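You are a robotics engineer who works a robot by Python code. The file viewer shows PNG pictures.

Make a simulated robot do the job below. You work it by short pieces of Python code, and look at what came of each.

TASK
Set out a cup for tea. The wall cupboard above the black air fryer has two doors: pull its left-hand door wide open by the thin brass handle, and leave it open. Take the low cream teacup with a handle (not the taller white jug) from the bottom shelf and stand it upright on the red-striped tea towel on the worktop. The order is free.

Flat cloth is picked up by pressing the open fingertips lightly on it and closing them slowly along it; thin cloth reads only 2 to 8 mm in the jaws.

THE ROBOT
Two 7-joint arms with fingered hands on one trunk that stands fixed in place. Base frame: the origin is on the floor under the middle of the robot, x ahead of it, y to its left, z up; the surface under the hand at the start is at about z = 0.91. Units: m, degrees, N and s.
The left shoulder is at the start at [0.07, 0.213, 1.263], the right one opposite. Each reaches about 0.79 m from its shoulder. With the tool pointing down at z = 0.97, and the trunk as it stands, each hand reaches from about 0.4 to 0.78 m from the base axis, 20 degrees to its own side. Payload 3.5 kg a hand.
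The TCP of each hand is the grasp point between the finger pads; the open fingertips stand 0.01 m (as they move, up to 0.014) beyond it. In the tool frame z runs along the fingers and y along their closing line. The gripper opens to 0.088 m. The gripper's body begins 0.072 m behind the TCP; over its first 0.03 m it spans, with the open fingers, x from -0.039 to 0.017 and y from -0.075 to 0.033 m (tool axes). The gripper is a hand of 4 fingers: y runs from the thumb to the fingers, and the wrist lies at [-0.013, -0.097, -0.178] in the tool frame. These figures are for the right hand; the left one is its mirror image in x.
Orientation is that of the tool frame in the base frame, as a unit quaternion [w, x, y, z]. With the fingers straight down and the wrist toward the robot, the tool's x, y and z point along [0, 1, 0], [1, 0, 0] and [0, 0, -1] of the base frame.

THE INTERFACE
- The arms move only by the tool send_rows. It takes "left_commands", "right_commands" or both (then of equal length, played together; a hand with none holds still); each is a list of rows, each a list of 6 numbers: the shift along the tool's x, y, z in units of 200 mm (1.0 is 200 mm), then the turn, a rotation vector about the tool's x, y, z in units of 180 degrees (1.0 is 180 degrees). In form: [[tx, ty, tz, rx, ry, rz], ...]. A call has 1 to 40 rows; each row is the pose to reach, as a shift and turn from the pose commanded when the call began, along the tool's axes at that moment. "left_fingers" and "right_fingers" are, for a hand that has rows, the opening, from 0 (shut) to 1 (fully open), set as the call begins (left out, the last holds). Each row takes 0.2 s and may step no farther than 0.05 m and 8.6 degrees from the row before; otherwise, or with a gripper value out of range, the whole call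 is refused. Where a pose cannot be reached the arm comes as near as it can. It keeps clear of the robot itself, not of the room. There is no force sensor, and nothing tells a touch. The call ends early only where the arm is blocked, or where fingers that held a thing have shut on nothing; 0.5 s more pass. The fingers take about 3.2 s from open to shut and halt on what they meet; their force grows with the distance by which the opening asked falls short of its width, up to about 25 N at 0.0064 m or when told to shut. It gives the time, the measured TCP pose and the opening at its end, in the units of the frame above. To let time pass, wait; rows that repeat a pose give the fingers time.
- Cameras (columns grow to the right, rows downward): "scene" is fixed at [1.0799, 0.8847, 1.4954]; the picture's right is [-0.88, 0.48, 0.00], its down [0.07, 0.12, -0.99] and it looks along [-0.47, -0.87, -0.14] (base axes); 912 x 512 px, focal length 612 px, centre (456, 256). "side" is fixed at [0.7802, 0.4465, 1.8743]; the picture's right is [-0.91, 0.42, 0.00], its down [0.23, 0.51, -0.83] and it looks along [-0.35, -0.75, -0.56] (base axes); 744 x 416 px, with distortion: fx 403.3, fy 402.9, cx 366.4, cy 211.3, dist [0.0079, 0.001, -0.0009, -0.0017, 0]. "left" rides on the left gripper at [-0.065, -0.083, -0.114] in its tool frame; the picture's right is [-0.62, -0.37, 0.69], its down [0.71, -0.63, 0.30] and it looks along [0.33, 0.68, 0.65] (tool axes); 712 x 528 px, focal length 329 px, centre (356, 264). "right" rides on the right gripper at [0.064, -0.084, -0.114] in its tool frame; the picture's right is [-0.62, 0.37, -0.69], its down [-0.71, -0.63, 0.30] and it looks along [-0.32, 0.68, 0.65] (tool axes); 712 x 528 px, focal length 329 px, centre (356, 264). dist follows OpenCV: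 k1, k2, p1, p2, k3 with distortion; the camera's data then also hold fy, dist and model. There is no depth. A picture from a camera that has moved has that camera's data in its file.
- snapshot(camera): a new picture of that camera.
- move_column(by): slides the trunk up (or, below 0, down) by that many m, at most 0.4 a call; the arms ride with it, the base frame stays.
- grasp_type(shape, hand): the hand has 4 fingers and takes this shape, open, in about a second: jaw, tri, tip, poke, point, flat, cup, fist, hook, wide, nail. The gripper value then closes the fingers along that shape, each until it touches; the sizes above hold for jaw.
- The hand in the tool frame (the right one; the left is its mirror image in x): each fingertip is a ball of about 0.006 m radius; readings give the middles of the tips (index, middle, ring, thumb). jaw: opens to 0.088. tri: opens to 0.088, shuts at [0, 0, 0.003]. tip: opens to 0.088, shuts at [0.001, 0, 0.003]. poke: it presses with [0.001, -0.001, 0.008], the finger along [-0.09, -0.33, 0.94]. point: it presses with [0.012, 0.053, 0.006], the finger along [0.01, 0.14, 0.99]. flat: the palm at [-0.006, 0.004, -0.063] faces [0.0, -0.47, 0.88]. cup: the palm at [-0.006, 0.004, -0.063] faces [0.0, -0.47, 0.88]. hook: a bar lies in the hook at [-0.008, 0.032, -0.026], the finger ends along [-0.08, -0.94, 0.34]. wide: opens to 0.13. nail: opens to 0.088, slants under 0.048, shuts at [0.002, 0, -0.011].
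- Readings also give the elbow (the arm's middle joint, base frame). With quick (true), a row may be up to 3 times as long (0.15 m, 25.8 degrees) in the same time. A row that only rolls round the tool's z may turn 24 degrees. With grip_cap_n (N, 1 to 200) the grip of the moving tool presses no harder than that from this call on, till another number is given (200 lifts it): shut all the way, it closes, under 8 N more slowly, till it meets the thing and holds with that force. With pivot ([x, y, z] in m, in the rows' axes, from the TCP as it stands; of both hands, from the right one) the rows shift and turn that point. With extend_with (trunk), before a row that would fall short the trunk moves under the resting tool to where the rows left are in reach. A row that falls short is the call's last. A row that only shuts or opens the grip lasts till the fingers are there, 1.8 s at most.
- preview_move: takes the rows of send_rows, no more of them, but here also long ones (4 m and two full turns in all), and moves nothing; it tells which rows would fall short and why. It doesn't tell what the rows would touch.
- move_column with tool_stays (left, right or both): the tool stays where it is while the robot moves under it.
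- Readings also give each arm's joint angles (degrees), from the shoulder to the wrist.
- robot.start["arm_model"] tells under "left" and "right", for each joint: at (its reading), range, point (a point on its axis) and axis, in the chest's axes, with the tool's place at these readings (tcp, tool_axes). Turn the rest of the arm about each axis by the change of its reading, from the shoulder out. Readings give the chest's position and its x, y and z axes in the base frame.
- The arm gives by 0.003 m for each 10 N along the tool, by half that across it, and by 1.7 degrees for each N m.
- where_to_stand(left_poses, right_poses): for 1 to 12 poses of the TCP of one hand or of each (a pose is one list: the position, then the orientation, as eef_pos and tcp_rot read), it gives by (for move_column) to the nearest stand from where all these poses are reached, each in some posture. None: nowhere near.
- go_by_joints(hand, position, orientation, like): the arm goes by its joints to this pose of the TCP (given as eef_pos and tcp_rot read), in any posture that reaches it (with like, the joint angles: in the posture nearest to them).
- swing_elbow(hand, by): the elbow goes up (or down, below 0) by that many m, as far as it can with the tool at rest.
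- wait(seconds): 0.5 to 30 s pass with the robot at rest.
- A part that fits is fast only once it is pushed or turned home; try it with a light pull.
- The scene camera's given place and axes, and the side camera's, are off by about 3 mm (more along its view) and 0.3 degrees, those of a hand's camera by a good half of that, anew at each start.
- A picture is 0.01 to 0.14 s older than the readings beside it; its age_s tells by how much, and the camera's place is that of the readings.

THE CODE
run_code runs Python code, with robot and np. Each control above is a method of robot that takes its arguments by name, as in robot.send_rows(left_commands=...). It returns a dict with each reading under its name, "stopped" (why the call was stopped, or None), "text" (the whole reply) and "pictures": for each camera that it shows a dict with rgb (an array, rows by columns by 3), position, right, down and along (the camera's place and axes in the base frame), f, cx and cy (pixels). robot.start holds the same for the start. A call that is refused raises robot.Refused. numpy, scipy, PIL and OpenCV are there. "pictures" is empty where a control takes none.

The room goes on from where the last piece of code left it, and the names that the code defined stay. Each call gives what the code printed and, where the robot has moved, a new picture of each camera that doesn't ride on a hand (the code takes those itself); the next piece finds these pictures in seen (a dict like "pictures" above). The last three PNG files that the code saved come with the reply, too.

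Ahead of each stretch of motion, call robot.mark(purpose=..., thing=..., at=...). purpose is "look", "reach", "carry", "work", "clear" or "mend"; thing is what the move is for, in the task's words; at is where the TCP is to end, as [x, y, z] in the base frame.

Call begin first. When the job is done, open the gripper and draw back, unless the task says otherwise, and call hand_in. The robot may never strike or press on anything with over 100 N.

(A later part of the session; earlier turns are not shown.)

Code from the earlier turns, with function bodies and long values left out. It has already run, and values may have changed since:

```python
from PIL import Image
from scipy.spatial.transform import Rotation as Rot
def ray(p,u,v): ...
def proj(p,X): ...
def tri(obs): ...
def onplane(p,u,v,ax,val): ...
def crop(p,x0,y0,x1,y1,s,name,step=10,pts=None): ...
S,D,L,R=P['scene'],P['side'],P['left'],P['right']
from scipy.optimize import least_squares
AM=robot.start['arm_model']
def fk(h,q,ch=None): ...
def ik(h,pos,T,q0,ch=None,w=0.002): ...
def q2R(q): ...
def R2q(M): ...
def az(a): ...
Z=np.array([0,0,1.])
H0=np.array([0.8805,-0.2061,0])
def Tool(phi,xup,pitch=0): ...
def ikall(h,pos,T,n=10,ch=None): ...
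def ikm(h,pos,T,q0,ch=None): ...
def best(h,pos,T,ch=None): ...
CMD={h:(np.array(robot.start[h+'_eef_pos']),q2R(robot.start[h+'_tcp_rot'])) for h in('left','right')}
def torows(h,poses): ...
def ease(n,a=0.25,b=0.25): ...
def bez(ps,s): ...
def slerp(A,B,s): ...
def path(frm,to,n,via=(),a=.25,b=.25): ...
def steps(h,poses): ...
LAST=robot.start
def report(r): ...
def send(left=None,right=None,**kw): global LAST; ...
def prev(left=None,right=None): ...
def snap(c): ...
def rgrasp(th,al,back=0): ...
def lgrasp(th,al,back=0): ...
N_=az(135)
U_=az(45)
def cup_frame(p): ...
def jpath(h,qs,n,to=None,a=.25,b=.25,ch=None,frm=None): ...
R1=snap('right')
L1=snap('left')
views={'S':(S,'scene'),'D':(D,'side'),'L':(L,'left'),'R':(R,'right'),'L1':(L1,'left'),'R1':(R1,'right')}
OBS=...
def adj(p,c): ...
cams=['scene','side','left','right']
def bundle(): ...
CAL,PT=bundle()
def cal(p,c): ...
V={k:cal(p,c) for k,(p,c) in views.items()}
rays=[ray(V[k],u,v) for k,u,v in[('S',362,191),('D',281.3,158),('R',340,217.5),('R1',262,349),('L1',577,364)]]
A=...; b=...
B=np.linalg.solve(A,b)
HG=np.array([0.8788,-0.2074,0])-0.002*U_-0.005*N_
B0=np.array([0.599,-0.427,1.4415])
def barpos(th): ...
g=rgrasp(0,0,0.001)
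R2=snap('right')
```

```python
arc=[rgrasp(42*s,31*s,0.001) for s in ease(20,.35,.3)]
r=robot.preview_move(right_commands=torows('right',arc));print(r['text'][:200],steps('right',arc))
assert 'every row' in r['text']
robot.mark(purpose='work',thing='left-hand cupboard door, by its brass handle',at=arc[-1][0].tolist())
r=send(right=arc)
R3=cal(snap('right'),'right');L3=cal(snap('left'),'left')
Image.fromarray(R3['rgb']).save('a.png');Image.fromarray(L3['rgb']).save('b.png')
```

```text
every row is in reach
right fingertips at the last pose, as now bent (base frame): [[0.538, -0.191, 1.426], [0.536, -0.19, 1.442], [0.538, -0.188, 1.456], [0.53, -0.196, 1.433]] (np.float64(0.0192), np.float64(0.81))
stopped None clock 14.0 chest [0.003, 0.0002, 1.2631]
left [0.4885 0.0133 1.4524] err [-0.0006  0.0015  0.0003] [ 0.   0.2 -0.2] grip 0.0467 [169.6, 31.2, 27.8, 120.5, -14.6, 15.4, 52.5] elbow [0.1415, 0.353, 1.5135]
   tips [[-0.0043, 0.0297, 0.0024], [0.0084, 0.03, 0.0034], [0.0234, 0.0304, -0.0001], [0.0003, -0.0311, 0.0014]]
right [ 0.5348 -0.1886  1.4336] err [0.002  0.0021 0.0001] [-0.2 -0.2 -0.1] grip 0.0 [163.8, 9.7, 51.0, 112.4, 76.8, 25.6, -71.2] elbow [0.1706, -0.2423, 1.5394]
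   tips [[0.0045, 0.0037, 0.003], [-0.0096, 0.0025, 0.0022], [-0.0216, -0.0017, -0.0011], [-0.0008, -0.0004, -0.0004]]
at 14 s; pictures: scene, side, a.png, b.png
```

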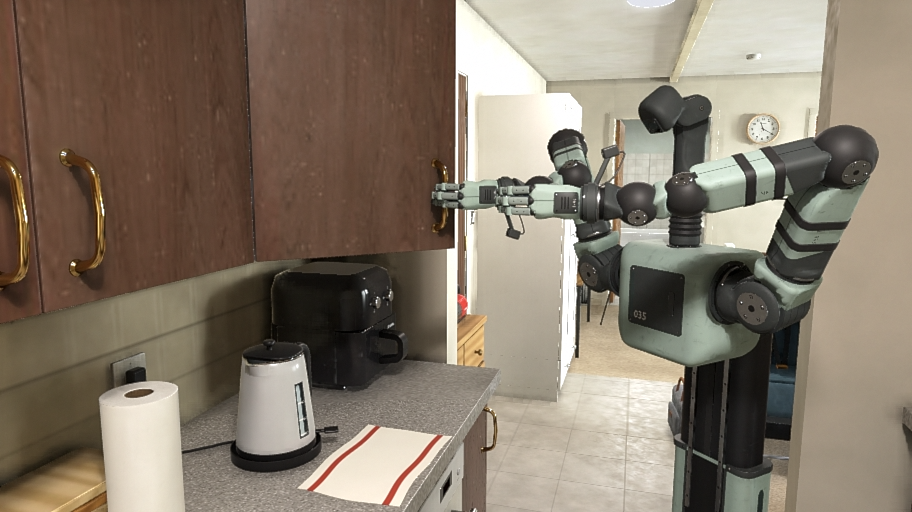

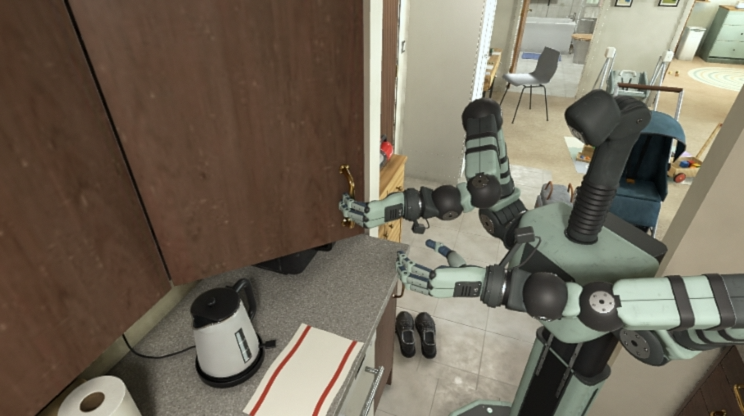

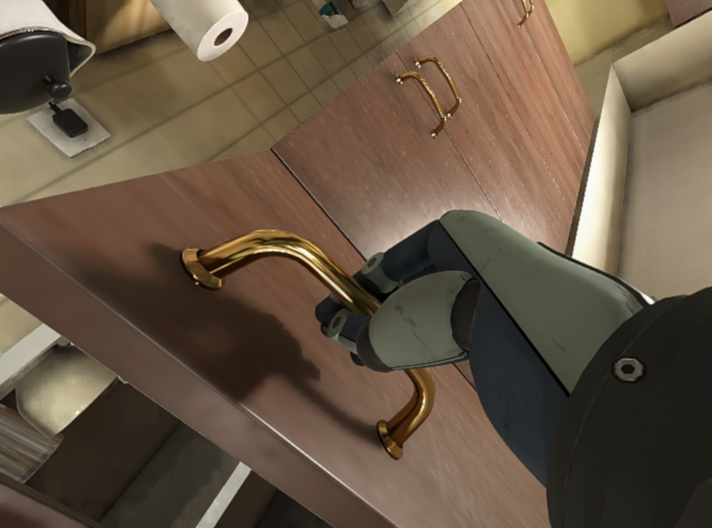

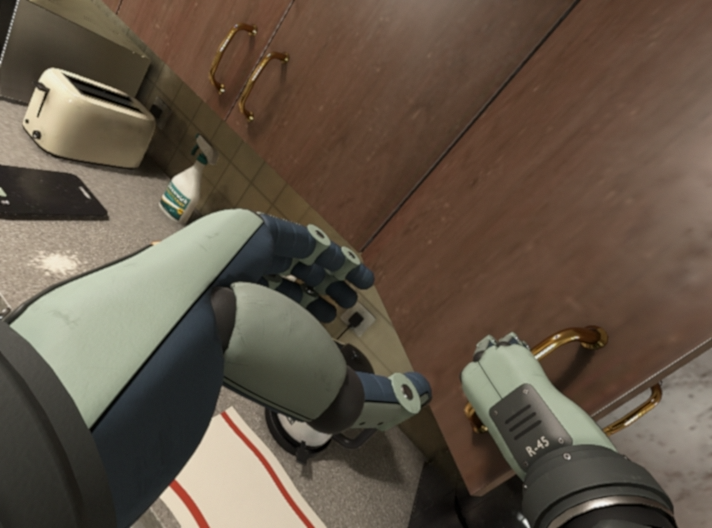

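```python
S3=cal(seen['scene'],'scene');D3=cal(seen['side'],'side')
def doorpt(X,th,H=None):
    H=HG if H is None else H
    return H+Rot.from_euler('z',-th,degrees=True).apply(X-H)
pts=[doorpt(PT[k],42) for k in('Ltop','Lbot','gap')]
for nm,c in(('R3',R3),('L3',L3),('S3',S3),('D3',D3)): print(nm,[proj(c,x).round(1) for x in pts])
crop(S3,410,145,480,260,8,'a.png',pts=pts);crop(L3,440,305,640,505,5,'b.png',pts=pts);crop(R3,0,190,440,528,3,'c.png',step=20,pts=pts)
```

```text
R3 [array([364.7, 448.4]), array([179.4, 289. ]), array([-38.3, 256.6])]
L3 [array([596. , 337.8]), array([486.9, 418.5]), array([481.2, 489.7])]
S3 [array([429.6, 162.5]), array([429.7, 226.6]), array([449.3, 246. ])]
D3 [array([338.7, 164.7]), array([341. , 217.7]), array([360.2, 227.8])]
at 14 s; pictures: a.png, b.png, c.png
```

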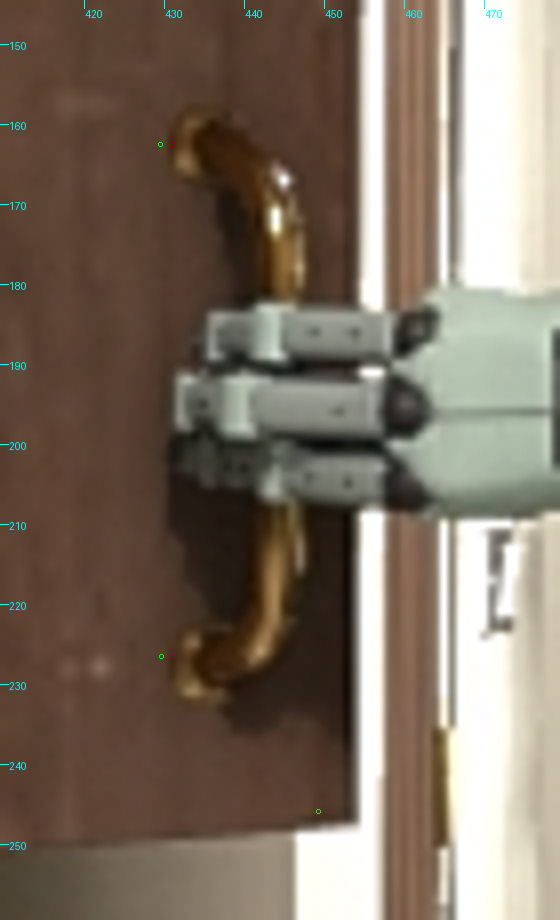

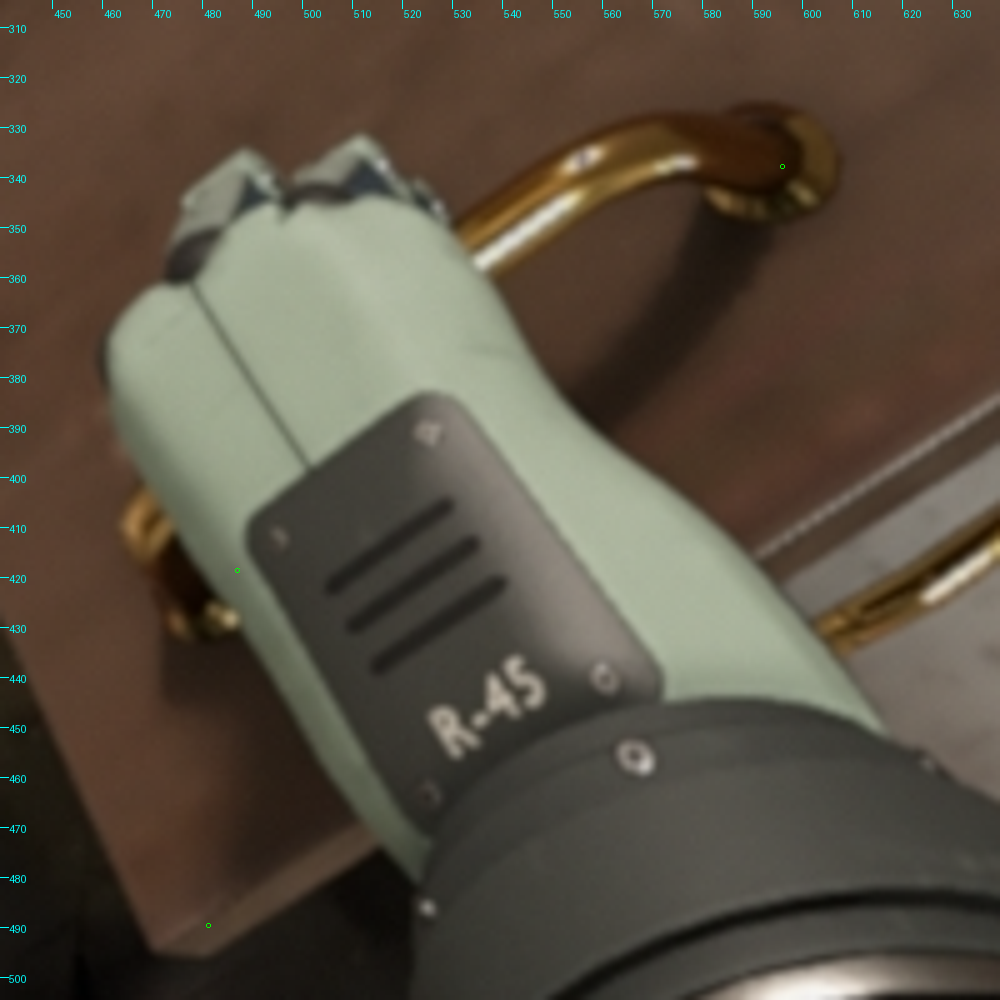

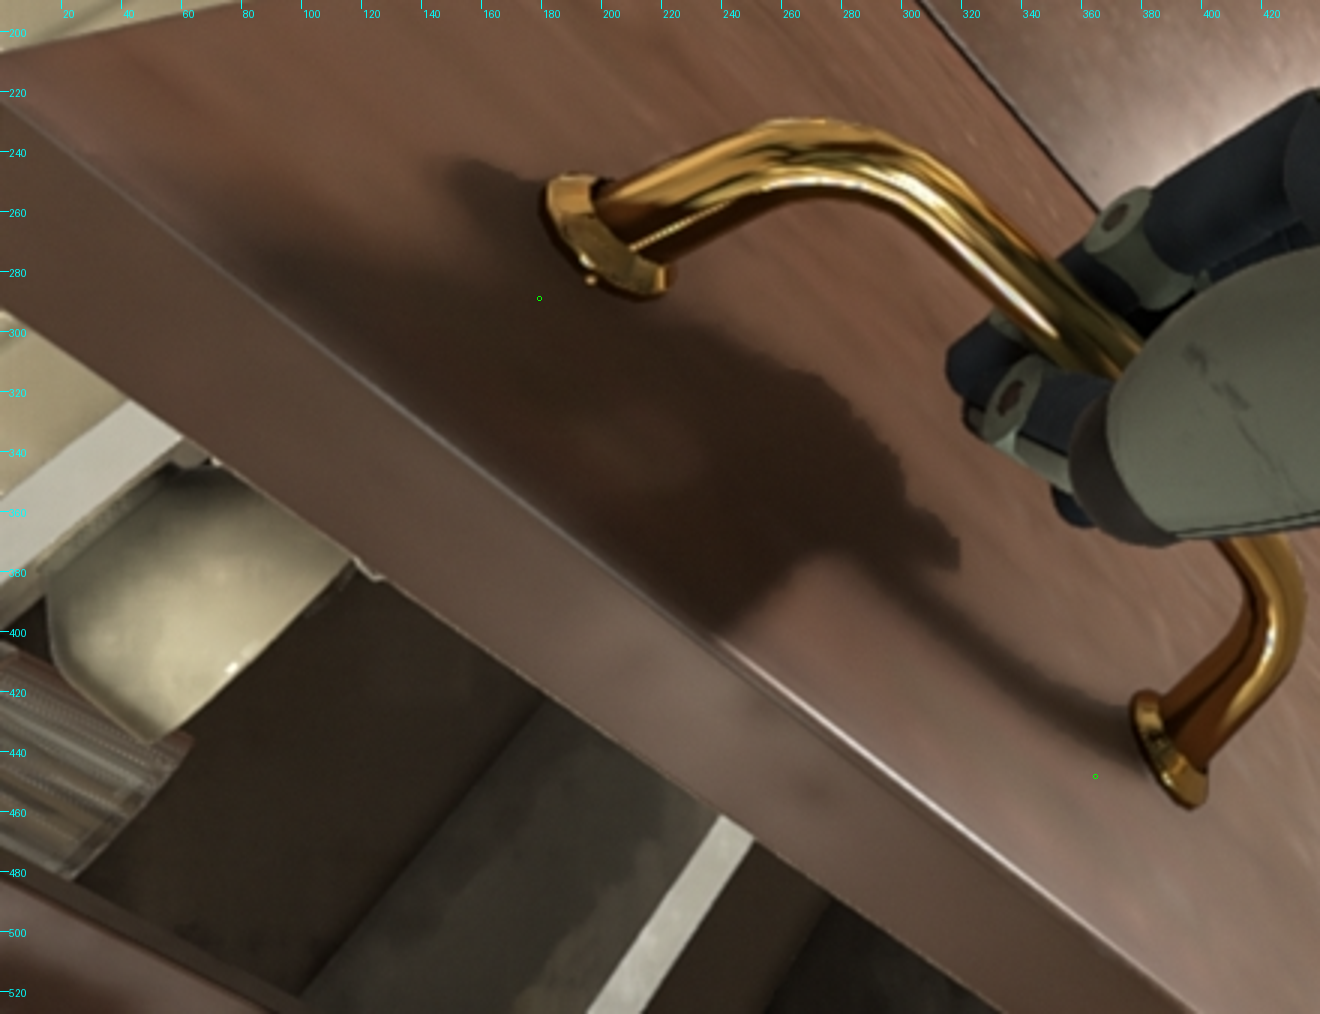

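```python
a,res=tri([(R3,388.5,439),(L3,593,336.7),(S3,434,162.5)]);print(a,res)
b,res=tri([(R3,201,268),(S3,434.3,227.7),(L3,482,424)]);print(b,res)
c,res=tri([(L3,470,494),(S3,454,247.3),(D3,364,233)]);print(c,res)
G0=np.array([0.8788,-0.2074,0])
def f(x):
    H=G0-0.002*U_+x[1]*N_
    return np.concatenate([(proj(cam,doorpt(X,x[0],H))-[u,v])*np.linalg.norm(cam['position']-X)/cam['f']*1000 for cam,X,u,v in[(R3,PT['Ltop'],388.5,439),(L3,PT['Ltop'],593,336.7),(S3,PT['Ltop'],434,162.5),(R3,PT['Lbot'],201,268),(S3,PT['Lbot'],434.3,227.7),(L3,PT['gap']+.0015*U_,470,494)]])
s=least_squares(f,[43,0]);print(s.x,s.fun.round(1))
def onN(p,u,v,n):
    o,d=ray(p,u,v);t=(n-(o-H0)@N_)/(d@N_);return o+t*d
for nm,u,v,n_ in[('shelf bottom edge',22,339,-.02),('shelf top edge',30,360,-.02),('upper shelf low',225,484,-.03),('upper shelf top',238,491,-.03),('cup base',38,358,-.07),('cup rim r',48,437,-.09),('cup rim front',85,407,-.05),('cup rim l',122,376,-.09)]:
    X=onN(R3,u,v,n_);print(nm,X.round(3),cup_frame(X).round(3))
```

```text
[ 0.5267 -0.2102  1.5055] [[-1.3, 0.4], [-0.4, -1.1], [0.4, 0.0]]
[ 0.5255 -0.2109  1.3761] [[-3.9, 2.4], [0.8, 0.0], [-1.4, -2.6]]
[ 0.4823 -0.2101  1.3325] [[0.0, -1.6], [0.2, 0.7], [0.3, -0.4]]
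[4.49017555e+01 6.51456518e-04] [ 1.2  1.1  0.1 -1.5  2.5 -0.   2.2  2.2  2.1 -1.3  3.5 -3.9]
shelf bottom edge [ 0.665 -0.45   1.332] [-0.325 -0.02   1.332]
shelf top edge [ 0.658 -0.457  1.349] [-0.334 -0.02   1.349]
upper shelf low [ 0.666 -0.463  1.579] [-0.334 -0.03   1.579]
upper shelf top [ 0.667 -0.462  1.597] [-0.332 -0.03   1.597]
cup base [ 0.693 -0.492  1.35 ] [-0.335 -0.07   1.35 ]
cup rim r [ 0.672 -0.542  1.413] [-0.386 -0.09   1.413]
cup rim front [ 0.672 -0.485  1.413] [-0.345 -0.05   1.413]
cup rim l [ 0.726 -0.488  1.421] [-0.308 -0.09   1.421]
at 14 s; pictures: none, as the robot has not moved
```

```python
HG=G0-0.002*U_-0.001*N_
TH=44.9
bp=barpos(TH);p,M=CMD['right'];print(bp,(bp-p)@M)
def hand_spheres(h,w):
    a=w/2+0.006;k=w/0.088
    s=[(0,-a,.002,.007),(0,-a*.85-.002,-.018,.008),(0,-.018-.012*k,-.043,.011),(0,-.023,-.07,.015)]
    for x0,x1 in((.005,.012),(-.009,-.009),(-.023,-.031)):
        s+=[(x0,a,.002,.007),(x0,a+.01*(1-k)+.002,-.012,.008),((x0+x1)/2,.025+.03*k,-.033,.008),(x1,.028,-.062,.010)]
    s+=[(x,y,z,.017) for x in(.0,-.022) for y,z in((.01,-.075),(-.015,-.09))]
    s+=[(-.013,-.045,-.108,.033),(-.013,-.064,-.134,.033),(-.013,-.097,-.178,.04),(.064,-.084,-.114,.02),(.035,-.07,-.115,.012)]
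    s=np.array(s)
    if h=='left': s[:,0]*=-1
    return s
def boxd(P,lo,hi):
    d=np.maximum(np.array(lo)-P,P-np.array(hi));return np.linalg.norm(np.maximum(d,0),axis=1)+np.minimum(d.max(1),0)
def door_clear(h,pose,w,th):
    s=hand_spheres(h,w);W=pose[0]+s[:,:3]@pose[1].T
    Pd=np.c_[(W-HG)@az(225-th),(W-HG)@az(135-th),W[:,2]]
    return round((boxd(Pd,[0,-.02,1.33],[.4,0.001,2.1])-s[:,3]).min(),3),round((boxd(Pd,[.351,.043,1.38],[.351,.043,1.505])-s[:,3]-.0055).min(),3)
def PalmDown(head,pitch):
    z=az(head)*np.cos(np.radians(pitch))-Z*np.sin(np.radians(pitch));x=az(head+90)
    return np.c_[x,np.cross(z,x),z]
M1=Tool(-50,False)
k1=(bp-M@[-.008,0,-.012],M)
k2=(bp-M1@[-.008,0.004,.035],M1)
rel=path(CMD['right'],k1,6,a=.6,b=0)+path(k1,k2,5,a=.3,b=.3)
print([door_clear('right',x,.03,TH) for x in rel])
RW=(np.array([0.42,-0.33,1.47]),PalmDown(-25,55))
away=path(k2,RW,16,via=[[0.42,-0.16,1.44],[0.38,-0.25,1.46]],a=.2,b=.25)
print([door_clear('right',x,.03+.058*min(1,i/10),TH) for i,x in enumerate(away)])
print(steps('right',rel+away))
r=robot.preview_move(right_commands=torows('right',rel+away));print(r['text'])
q=np.array(LAST['right_joint angles'])
for x in (rel+away)[::2]:
    q,e,a,pts=ik('right',*x,q);print(q.round(),round(e,4),pts[3].round(2),pts[4].round(2),pts[5].round(2))
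```

```text
[ 0.52688826 -0.16656639  1.4415    ] [-0.008       0.00857218 -0.02331044]
[(np.float64(-0.001), np.float64(0.01)), (np.float64(-0.0), np.float64(0.011)), (np.float64(0.002), np.float64(0.011)), (np.float64(0.005), np.float64(0.01)), (np.float64(0.009), np.float64(0.009)), (np.float64(0.012), np.float64(0.007)), (np.float64(0.015), np.float64(0.01)), (np.float64(0.024), np.float64(0.006)), (np.float64(0.033), np.float64(0.012)), (np.float64(0.042), np.float64(0.021)), (np.float64(0.045), np.float64(0.025))]
[(np.float64(0.044), np.float64(0.025)), (np.float64(0.041), np.float64(0.025)), (np.float64(0.04), np.float64(0.028)), (np.float64(0.045), np.float64(0.034)), (np.float64(0.036), np.float64(0.043)), (np.float64(0.025), np.float64(0.051)), (np.float64(0.021), np.float64(0.061)), (np.float64(0.022), np.float64(0.072)), (np.float64(0.024), np.float64(0.084)), (np.float64(0.029), np.float64(0.096)), (np.float64(0.04), np.float64(0.111)), (np.float64(0.055), np.float64(0.13)), (np.float64(0.073), np.float64(0.148)), (np.float64(0.088), np.float64(0.162)), (np.float64(0.094), np.float64(0.17)), (np.float64(0.096), np.float64(0.172))]
(np.float64(0.0199), np.float64(7.57))
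right hand would fall short: row 15, 16, 17, 18, 19, 20, 21, 22, 23, 24, 25, 26, 27 (row 15: joint 1, 5 at its end (1 is at the shoulder); short by 0.015 m and 6.0 degrees; another posture of the arm reaches the last pose; with extend_with the robot looks for a place from which the rows are in reach)
right fingertips at the last pose, as now bent (base frame): [[0.428, -0.328, 1.469], [0.421, -0.34, 1.47], [0.41, -0.349, 1.469], [0.421, -0.331, 1.469]]
[163.  10.  51. 112.  76.  26. -72.] 0.0 [ 0.17 -0.24  1.54] [ 0.29 -0.07  1.48] [ 0.35 -0.1   1.45]
[163.   9.  51. 111.  77.  25. -72.] 0.0 [ 0.17 -0.24  1.54] [ 0.29 -0.06  1.48] [ 0.35 -0.09  1.45]
[163.   8.  52. 111.  77.  25. -71.] 0.0 [ 0.17 -0.23  1.54] [ 0.29 -0.06  1.47] [ 0.35 -0.09  1.45]
[163.   8.  52. 111.  77.  24. -70.] 0.0 [ 0.17 -0.23  1.54] [ 0.29 -0.05  1.47] [ 0.35 -0.08  1.45]
[166.   8.  55. 115.  78.  23. -68.] 0.0 [ 0.16 -0.23  1.54] [ 0.27 -0.05  1.47] [ 0.33 -0.07  1.45]
[167.   8.  57. 117.  78.  22. -67.] 0.0 [ 0.15 -0.23  1.55] [ 0.25 -0.04  1.47] [ 0.31 -0.07  1.45]
[169.   8.  58. 119.  80.  20. -62.] 0.0 [ 0.14 -0.23  1.55] [ 0.24 -0.04  1.47] [ 0.3  -0.07  1.45]
[170.  13.  63. 121.  84.  16. -52.] 0.0088 [ 0.13 -0.25  1.55] [ 0.22 -0.06  1.49] [ 0.28 -0.08  1.47]
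[170.  23.  66. 121.  84.  13. -47.] 0.0293 [ 0.13 -0.31  1.54] [ 0.21 -0.1   1.51] [ 0.28 -0.12  1.49]
[170.  35.  69. 122.  84.  12. -43.] 0.042 [ 0.12 -0.36  1.51] [ 0.2  -0.15  1.53] [ 0.27 -0.17  1.51]
[170.  45.  71. 120.  84.  12. -39.] 0.0481 [ 0.12 -0.4   1.48] [ 0.2  -0.2   1.55] [ 0.27 -0.21  1.52]
[170.  53.  71. 116.  84.  12. -36.] 0.049 [ 0.11 -0.43  1.46] [ 0.2  -0.25  1.56] [ 0.27 -0.26  1.53]
[170.  56.  70. 111.  84.  12. -32.] 0.0462 [ 0.11 -0.44  1.44] [ 0.21 -0.28  1.57] [ 0.28 -0.29  1.54]
[170.  57.  69. 109.  84.  11. -31.] 0.0445 [ 0.11 -0.44  1.44] [ 0.21 -0.29  1.57] [ 0.28 -0.3   1.54]
at 14 s; pictures: scene, side
```

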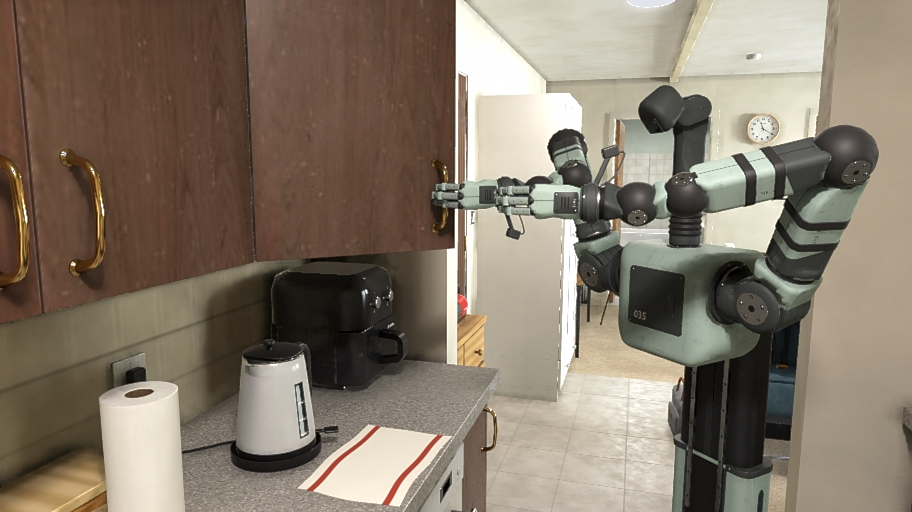

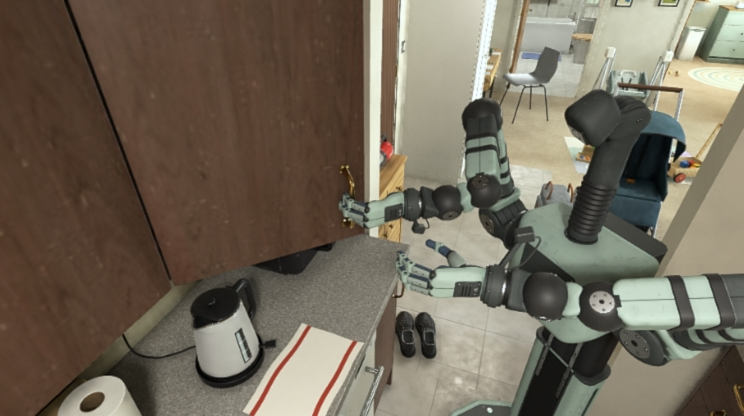

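```python
bpm=np.array([0.525,-0.1675,1.4415])
k1=(bpm-M@[-.008,0.001,-.012],M)
k2=(bpm-M1@[-.008,0.003,.035],M1)
rel=path(CMD['right'],k1,7,a=.4,b=0)+path(k1,k2,5,a=.4,b=.3)
robot.mark(purpose='clear',thing='thin brass handle of the left-hand cupboard door',at=k2[0].tolist())
r=send(right=rel,right_fingers=0.4)
R4=cal(snap('right'),'right');L4=cal(snap('left'),'left')
Image.fromarray(R4['rgb']).save('a.png');Image.fromarray(L4['rgb']).save('b.png')
```

```text
stopped None clock 18.9 chest [0.0026, 0.0021, 1.2628]
left [0.4891 0.0142 1.452 ] err [ 0.      0.0024 -0.0001] [ 0.   0.2 -0.2] grip 0.0467 [169.5, 31.2, 27.8, 120.2, -14.6, 15.3, 52.5] elbow [0.1434, 0.3532, 1.5115]
   tips [[-0.0043, 0.0297, 0.0024], [0.0084, 0.03, 0.0034], [0.0234, 0.0304, -0.0001], [0.0003, -0.0311, 0.0014]]
right [ 0.5011 -0.1421  1.4326] err [ 0.0009  0.0005 -0.0009] [-0.2 -0.2 -0. ] grip 0.0353 [170.2, 5.8, 54.3, 118.7, 74.4, 21.0, -65.5] elbow [0.1354, -0.2183, 1.5526]
   tips [[0.0048, 0.0231, 0.0028], [-0.0082, 0.0241, 0.0043], [-0.0235, 0.024, 0.0], [0.0009, -0.0239, 0.0012]]
at 19 s; pictures: scene, side, a.png, b.png
```

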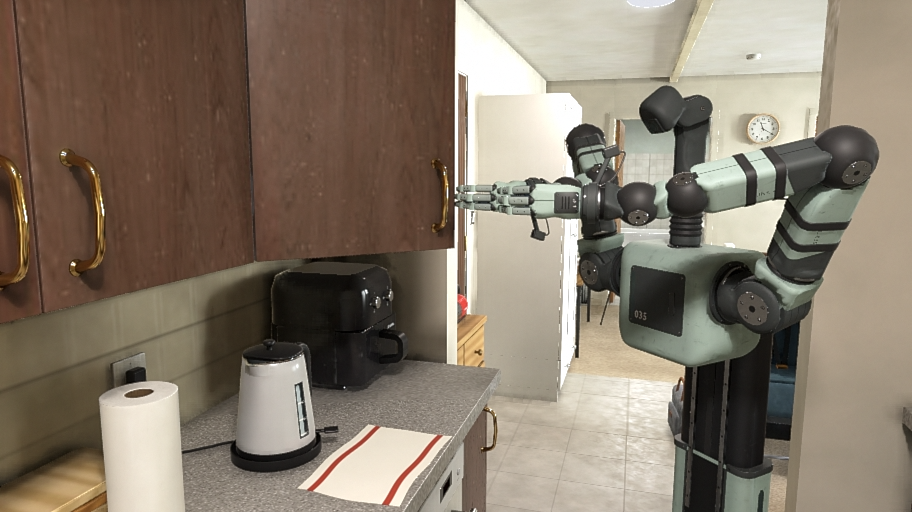

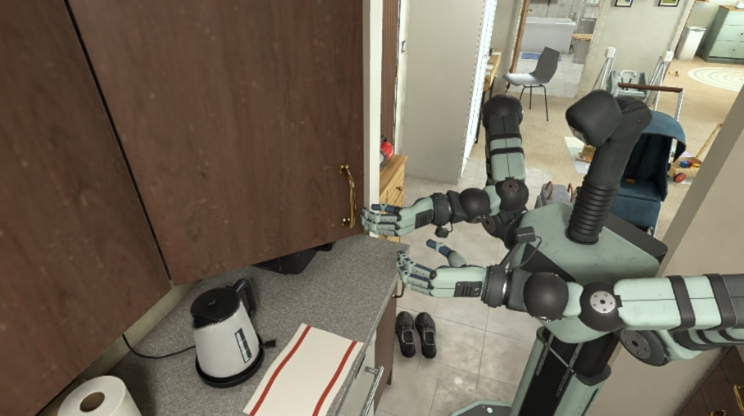

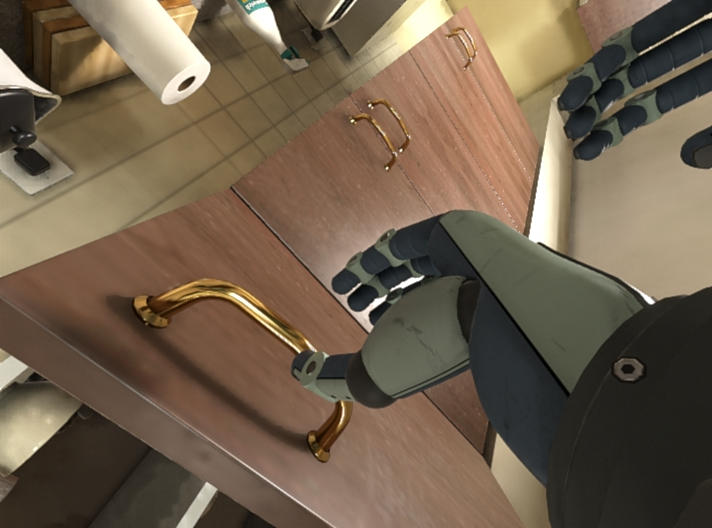

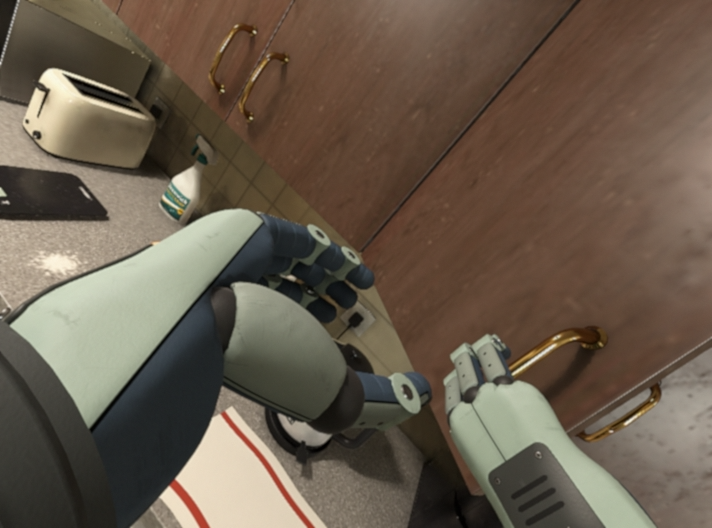

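```python
def dclear(h,pose,w,th):
    s=hand_spheres(h,w);W=pose[0]+s[:,:3]@pose[1].T
    Pd=np.c_[(W-HG)@az(225-th),(W-HG)@az(135-th),W[:,2]]
    return min((boxd(Pd,[0,-.02,1.33],[.4,0.001,2.1])-s[:,3]).min(),(boxd(Pd,[.351,.043,1.38],[.351,.043,1.505])-s[:,3]-.0055).min()+.012)
def optpath(h,q0,qe,goal,clear,wpos=100,wrot=5,ch=None,n=12):
    rg=np.array(AM[h]['range']);q0=np.clip(np.array(q0,float),rg[:,0],rg[:,1]);qe=np.array(qe,float)
    x0=np.concatenate([np.clip(q0+(qe-q0)*k,rg[:,0]+1,rg[:,1]-1) for k in(1/3,2/3,1)])
    S_=np.linspace(0,1,n+1)
    def f(x):
        qs=[q0,*x.reshape(3,7)];Q=np.array([bez(qs,s) for s in S_]);F=[fk(h,q,ch) for q in Q]
        Pp=np.array([a[0] for a in F]);mg=np.minimum(Q-rg[:,0],rg[:,1]-Q)
        rot=np.concatenate([(a[1]-b[1]).ravel() for a,b in zip(F,F[1:])])
        return np.r_[(Pp[-1]-goal[0])*wpos,Rot.from_matrix(F[-1][1]@goal[1].T).as_rotvec()*wrot,
          np.diff(Pp,axis=0).ravel()*12,np.diff(Pp,2,axis=0).ravel()*30,rot*1.5,np.diff(Q,axis=0).ravel()*.015,
          (np.maximum(0,12*np.minimum(1,S_*3)[:,None]-mg)*.08).ravel(),[max(0,-clear(a,s))*150 for a,s in zip(F,S_)]]
    s=least_squares(f,x0,bounds=(np.tile(rg[:,0],3),np.tile(rg[:,1],3)),max_nfev=25,x_scale=10)
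    return [q0,*s.x.reshape(3,7)]
RW=(np.array([0.46,-0.37,1.44]),PalmDown(-20,48))
o=best('right',*RW);print(o[0].round(),o[1],o[2])
o=ikm('right',*RW,[160,50,70,110,60,10,-30]);print(o[0].round(),o[1],o[2])
qs=optpath('right',LAST['right_joint angles'],o[0],RW,lambda a,s:dclear('right',a[:2],.035+.053*min(1,s*1.5),45)-.035)
print(np.round(qs))
away=jpath('right',qs,18,a=.2,b=.2)
for x in away: print(x[0].round(3),x[1][:,2].round(2),door_clear('right',x,.088,45),cup_frame(x[0]).round(3))
print(steps('right',away))
r=robot.preview_move(right_commands=torows('right',away));print(r['text'])
```

```text
[170.  64.  66. 116.  84.  20. -32.] 0.01128514191468023 5.101696842757519e-12
[170.  64.  66. 116.  84.  20. -32.] 0.011285139283309455 1.4210854715202004e-14
[[ 170.    6.   54.  119.   74.   21.  -66.]
 [ 165.   25.  102.  142.   30.  -18. -165.]
 [ 145.   92.   81.   78.   81.   49.  -25.]
 [ 164.   76.   77.  120.   78.   21.  -42.]]
[ 0.498 -0.133  1.427] [ 0.67 -0.74 -0.  ] (np.float64(0.037), np.float64(0.052)) [-0.219  0.322  1.427]
[ 0.491 -0.106  1.411] [ 0.74 -0.67 -0.02] (np.float64(0.06), np.float64(0.059)) [-0.205  0.347  1.411]
[ 0.475 -0.068  1.396] [ 0.85 -0.53 -0.05] (np.float64(0.095), np.float64(0.082)) [-0.189  0.384  1.396]
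[ 0.455 -0.034  1.399] [ 0.93 -0.36 -0.08] (np.float64(0.128), np.float64(0.111)) [-0.179  0.423  1.399]
[ 0.442 -0.021  1.424] [ 0.96 -0.25 -0.11] (np.float64(0.14), np.float64(0.123)) [-0.179  0.441  1.424]
[ 0.442 -0.034  1.461] [ 0.97 -0.2  -0.13] (np.float64(0.126), np.float64(0.112)) [-0.188  0.432  1.461]
[ 0.452 -0.073  1.499] [ 0.96 -0.21 -0.18] (np.float64(0.087), np.float64(0.083)) [-0.209  0.397  1.499]
[ 0.468 -0.133  1.528] [ 0.94 -0.24 -0.25] (np.float64(0.032), np.float64(0.061)) [-0.24   0.343  1.528]
[ 0.485 -0.208  1.54 ] [ 0.9  -0.27 -0.36] (np.float64(0.012), np.float64(0.051)) [-0.281  0.279  1.54 ]
[ 0.496 -0.286  1.535] [ 0.85 -0.27 -0.46] (np.float64(0.01), np.float64(0.102)) [-0.329  0.215  1.535]
[ 0.499 -0.358  1.516] [ 0.8  -0.24 -0.55] (np.float64(0.089), np.float64(0.168)) [-0.377  0.162  1.516]
[ 0.496 -0.413  1.489] [ 0.77 -0.2  -0.61] (np.float64(0.115), np.float64(0.189)) [-0.418  0.125  1.489]
[ 0.49  -0.447  1.464] [ 0.75 -0.16 -0.65] (np.float64(0.132), np.float64(0.206)) [-0.447  0.106  1.464]
[ 0.482 -0.455  1.447] [ 0.74 -0.12 -0.66] (np.float64(0.14), np.float64(0.214)) [-0.457  0.106  1.447]
[ 0.476 -0.436  1.44 ] [ 0.74 -0.1  -0.67] (np.float64(0.137), np.float64(0.21)) [-0.449  0.124  1.44 ]
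[ 0.469 -0.406  1.44 ] [ 0.74 -0.09 -0.67] (np.float64(0.133), np.float64(0.204)) [-0.432  0.15   1.44 ]
[ 0.463 -0.381  1.441] [ 0.74 -0.09 -0.67] (np.float64(0.134), np.float64(0.202)) [-0.419  0.171  1.441]
[ 0.461 -0.372  1.441] [ 0.74 -0.1  -0.67] (np.float64(0.126), np.float64(0.196)) [-0.414  0.179  1.441]
(np.float64(0.0793), np.float64(19.18))
every row is in reach
right fingertips at the last pose, as now bent (base frame): [[0.48, -0.371, 1.456], [0.479, -0.385, 1.455], [0.474, -0.398, 1.457], [0.448, -0.368, 1.421]]
at 19 s; pictures: scene, side
```

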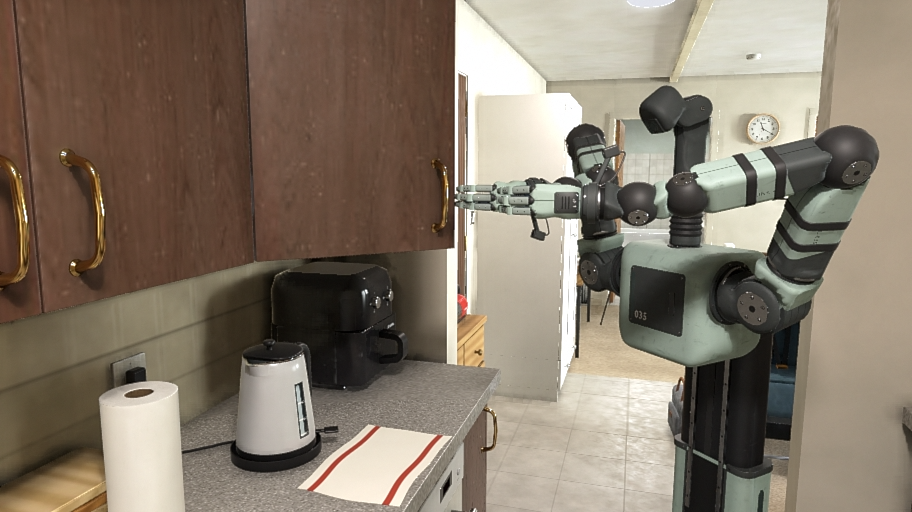

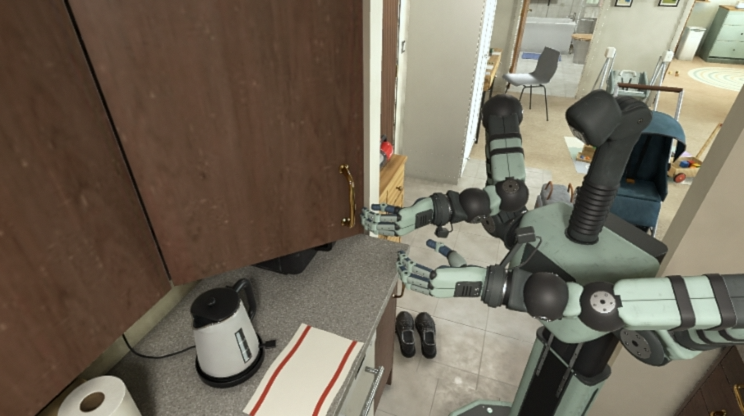

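```python
AX7=np.array([0,0.604,0.797])
def rolled(M,deg): return M@Rot.from_rotvec(AX7*np.radians(deg)).as_matrix()
cands={}
for phi,pit,roll in[(-50,0,0),(-40,0,0),(-60,0,0),(-40,0,20),(-40,0,40),(-30,0,40),(-30,10,60)]:
    end=(np.array([0.44,-0.31,1.43]),rolled(Tool(phi,False,pit),roll))
    aw=path(CMD['right'],end,12,via=[[0.43,-0.15,1.433],[0.41,-0.22,1.43]],a=.25,b=.25)
    q=np.array(LAST['right_joint angles']);em=0
    for x in aw:
        q,e,a,pts=ik('right',*x,q);em=max(em,e)
    r=robot.preview_move(right_commands=torows('right',aw))
    cands[(phi,pit,roll)]=aw
    print(phi,pit,roll,q.round(),round(em,4),min(door_clear('right',x,.05,45)[0] for x in aw),r['text'][:130].split('\n')[0])
```

```text
-50 0 0 [170.  55.  65. 138.  84.  29. -94.] 0.0181 0.019 right hand would fall short: row 4, 5, 6, 7, 8, 9, 10, 11, 12 (row 4: joint 1, 5 at its end (1 is at the shoulder); short by 0.016
-40 0 0 [ 168.   68.   72.  139.   77.   26. -110.] 0.008 0.022 right hand would fall short: row 4, 5, 6, 7, 8 (row 4: joint 1, 5 at its end (1 is at the shoulder); short by 0.01 m and 0.0 degre
-60 0 0 [170.  45.  57. 132.  84.  31. -87.] 0.0322 0.017 right hand would fall short: row 4, 5, 6, 7, 8, 9, 10, 11, 12 (row 4: joint 1, 5 at its end (1 is at the shoulder); short by 0.02 
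-40 0 20 [168.  69.  73. 137.  76.  24. -93.] 0.0075 0.022 right hand would fall short: row 4, 5, 6, 7, 8 (row 4: joint 1, 5 at its end (1 is at the shoulder); short by 0.01 m and 1.0 degre
-40 0 40 [168.  70.  74. 135.  76.  23. -76.] 0.0071 0.021 right hand would fall short: row 4, 5, 6, 7, 8 (row 4: joint 1, 5 at its end (1 is at the shoulder); short by 0.01 m and 2.0 degre
-30 0 40 [167.  80.  76. 133.  65.  15. -92.] 0.0 0.022 every row is in reach
-30 10 60 [166.  88.  74. 137.  57.  22. -85.] 0.0 0.025 every row is in reach
at 19 s; pictures: scene, side
```

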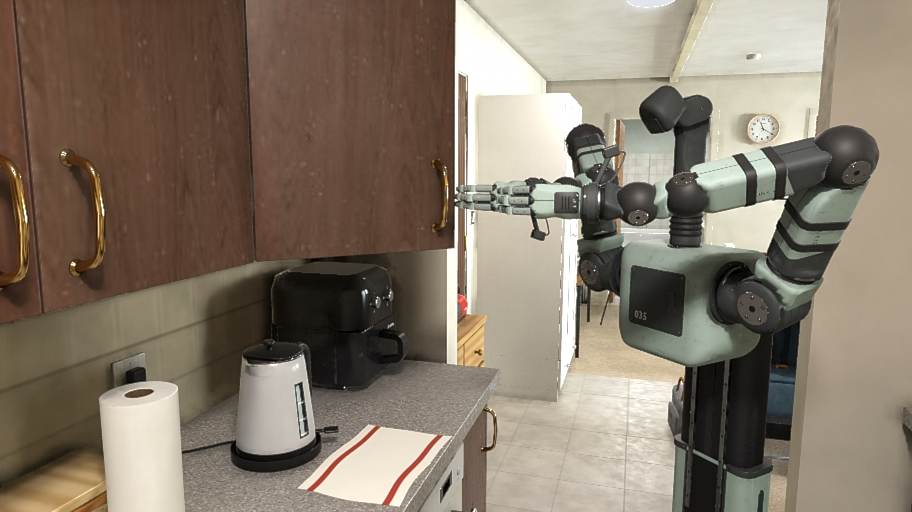

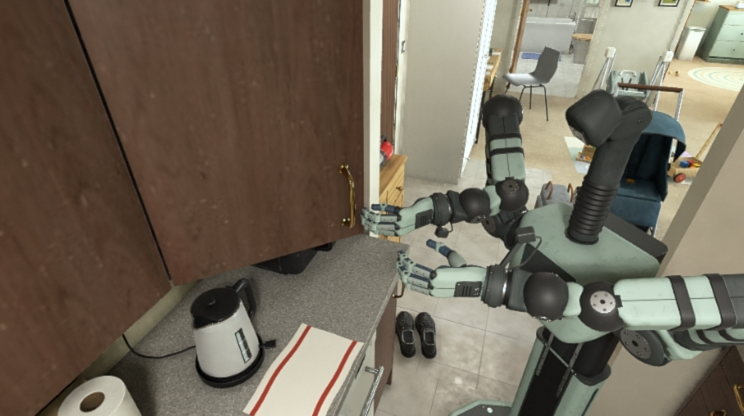

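```python
def fitth(obs,th0):
    f=lambda x:np.concatenate([(proj(cam,doorpt(X,x[0]))-[u,v])*np.linalg.norm(cam['position']-doorpt(X,x[0]))/cam['f']*1000 for cam,X,u,v in obs])
    s=least_squares(f,[th0]);return s.x[0],s.fun.round(1)
TH,res=fitth([(R4,PT['Ltop'],318,446),(R4,PT['Lbot'],150,312),(L4,PT['Ltop'],593,337)],45);print(TH,res)
assert abs(TH-45)<2
end=(np.array([0.44,-0.31,1.43]),rolled(Tool(-30,False,10),60))
aw=path(CMD['right'],end,14,via=[[0.425,-0.145,1.433],[0.405,-0.22,1.43]],a=.2,b=.3)
lg=lgrasp(TH,8,-0.001)
lp=[CMD['left']]*2+path(CMD['left'],lg,16,via=[lg[0]-0.10*lg[1][:,2]],a=.4,b=.45)
aw=aw+[aw[-1]]*4
def handgap(a,b):
    s=hand_spheres('left',.047);t=hand_spheres('right',.05)
    A=a[0]+s[:,:3]@a[1].T;B=b[0]+t[:,:3]@b[1].T
    return (np.linalg.norm(A[:,None]-B[None],axis=2)-s[:,3:]-t[:,3]).min()
gap=min(handgap(a,b) for a,b in zip(lp,aw));print(gap,steps('left',lp),steps('right',aw),min(door_clear('right',x,.035,45)[0] for x in aw))
r=prev(left=lp,right=aw)
assert 'every row' in r['text'] and gap>0.04
robot.mark(purpose='reach',thing='thin brass handle of the left-hand cupboard door',at=lg[0].tolist())
r=send(left=lp,right=aw,left_fingers=0.4)
R5=cal(snap('right'),'right');L5=cal(snap('left'),'left')
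Image.fromarray(R5['rgb']).save('a.png');crop(L5,0,0,712,528,1,'b.png',step=50,pts=[doorpt(PT['Ltop'],TH),doorpt(PT['Lbot'],TH),barpos(TH)])
```

```text
44.2686880668966 [-1.3 -1.1 -0.  -0.9  0.5  0.1]
0.0605172849135871 (np.float64(0.0214), np.float64(0.14)) (np.float64(0.0229), np.float64(5.64)) 0.031
right hand would fall short: row 5, 6 (row 5: joint 1, 5 at its end (1 is at the shoulder); short by 0.01 m and 3.0 degrees; another posture of the arm reaches the last pose; with extend_with the robot looks for a place from which the rows are in reach)
left fingertips at the last pose, as now bent (base frame): [[0.559, -0.179, 1.454], [0.559, -0.179, 1.44], [0.559, -0.176, 1.426], [0.498, -0.188, 1.449]]
right fingertips at the last pose, as now bent (base frame): [[0.454, -0.294, 1.442], [0.456, -0.305, 1.451], [0.453, -0.316, 1.46], [0.433, -0.323, 1.411]]
Traceback (most recent call last):
  File "code23", line 18, in <module>
    assert 'every row' in r['text'] and gap>0.04
           ^^^^^^^^^^^^^^^^^^^^^^^^^^^^^^^^^^^^^
AssertionError
at 19 s; pictures: scene, side
```

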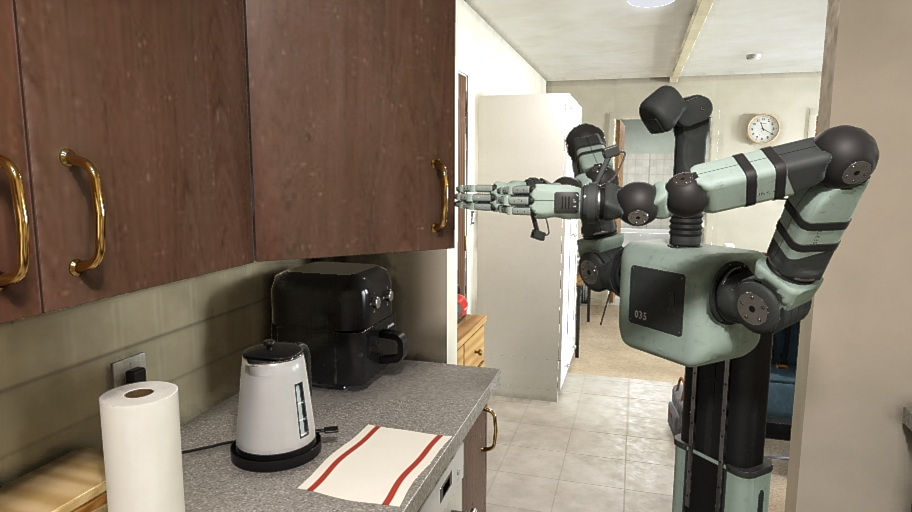

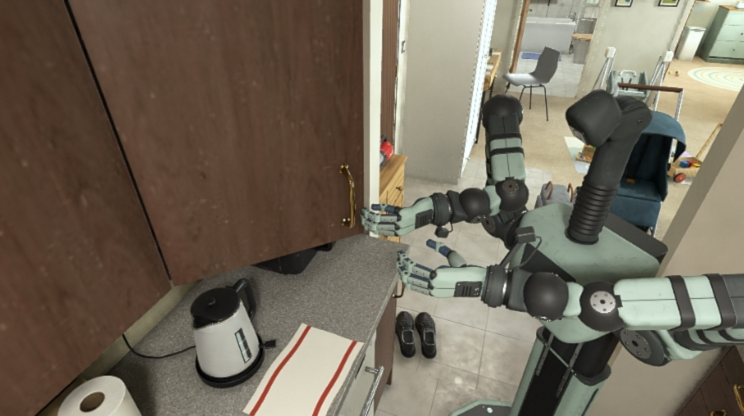

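```python
c0=CMD['right']
aw=[(bez([c0[0],[0.43,-0.148,1.433],[0.408,-0.22,1.43],end[0]],s),slerp(c0[1],end[1],1-(1-s)**1.4)) for s in ease(15,.25,.3)]
aw=aw+[aw[-1]]*4
lp=[CMD['left']]*3+path(CMD['left'],lg,16,via=[lg[0]-0.10*lg[1][:,2]],a=.4,b=.45)
gap=min(handgap(a,b) for a,b in zip(lp,aw));dc=min(door_clear('right',x,.035,TH)[0] for x in aw);print(gap,steps('left',lp),steps('right',aw),dc)
r=prev(left=lp,right=aw)
assert 'every row' in r['text'] and gap>0.04 and dc>0.02
robot.mark(purpose='reach',thing='thin brass handle of the left-hand cupboard door',at=lg[0].tolist())
r=send(left=lp,right=aw,left_fingers=0.4)
R5=cal(snap('right'),'right');L5=cal(snap('left'),'left')
Image.fromarray(R5['rgb']).save('a.png');crop(L5,0,0,712,528,1,'b.png',step=50,pts=[doorpt(PT['Ltop'],TH),doorpt(PT['Lbot'],TH),barpos(TH)])
```

```text
0.06050195672201625 (np.float64(0.0214), np.float64(0.14)) (np.float64(0.0217), np.float64(6.82)) 0.029
every row is in reach
left fingertips at the last pose, as now bent (base frame): [[0.559, -0.179, 1.454], [0.559, -0.179, 1.44], [0.559, -0.176, 1.426], [0.498, -0.188, 1.449]]
right fingertips at the last pose, as now bent (base frame): [[0.454, -0.294, 1.442], [0.456, -0.305, 1.451], [0.453, -0.316, 1.46], [0.433, -0.323, 1.411]]
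stopped None clock 23.7 chest [0.0024, -0.003, 1.2623]
left [ 0.5283 -0.181   1.4488] err [ 0.0002  0.0003 -0.0007] [ 0.1 -0.2 -0. ] grip 0.0355 [148.0, 5.9, 55.1, 94.8, 4.8, 22.8, 62.7] elbow [0.24, 0.2205, 1.5059]
   tips [[-0.0048, 0.023, 0.0038], [0.0083, 0.0241, 0.0031], [0.0231, 0.024, 0.0002], [0.0, -0.0244, 0.0018]]
right [ 0.4425 -0.3094  1.4296] err [ 0.0025  0.0006 -0.0004] [ 0.1 -0.1  0.1] grip 0.0353 [152.7, 87.7, 88.0, 137.4, 58.0, 21.9, -84.4] elbow [0.0889, -0.5067, 1.2994]
   tips [[0.0048, 0.0231, 0.0028], [-0.0082, 0.0241, 0.0043], [-0.0235, 0.024, 0.0], [0.0009, -0.0239, 0.0012]]
at 24 s; pictures: scene, side, a.png, b.png
```

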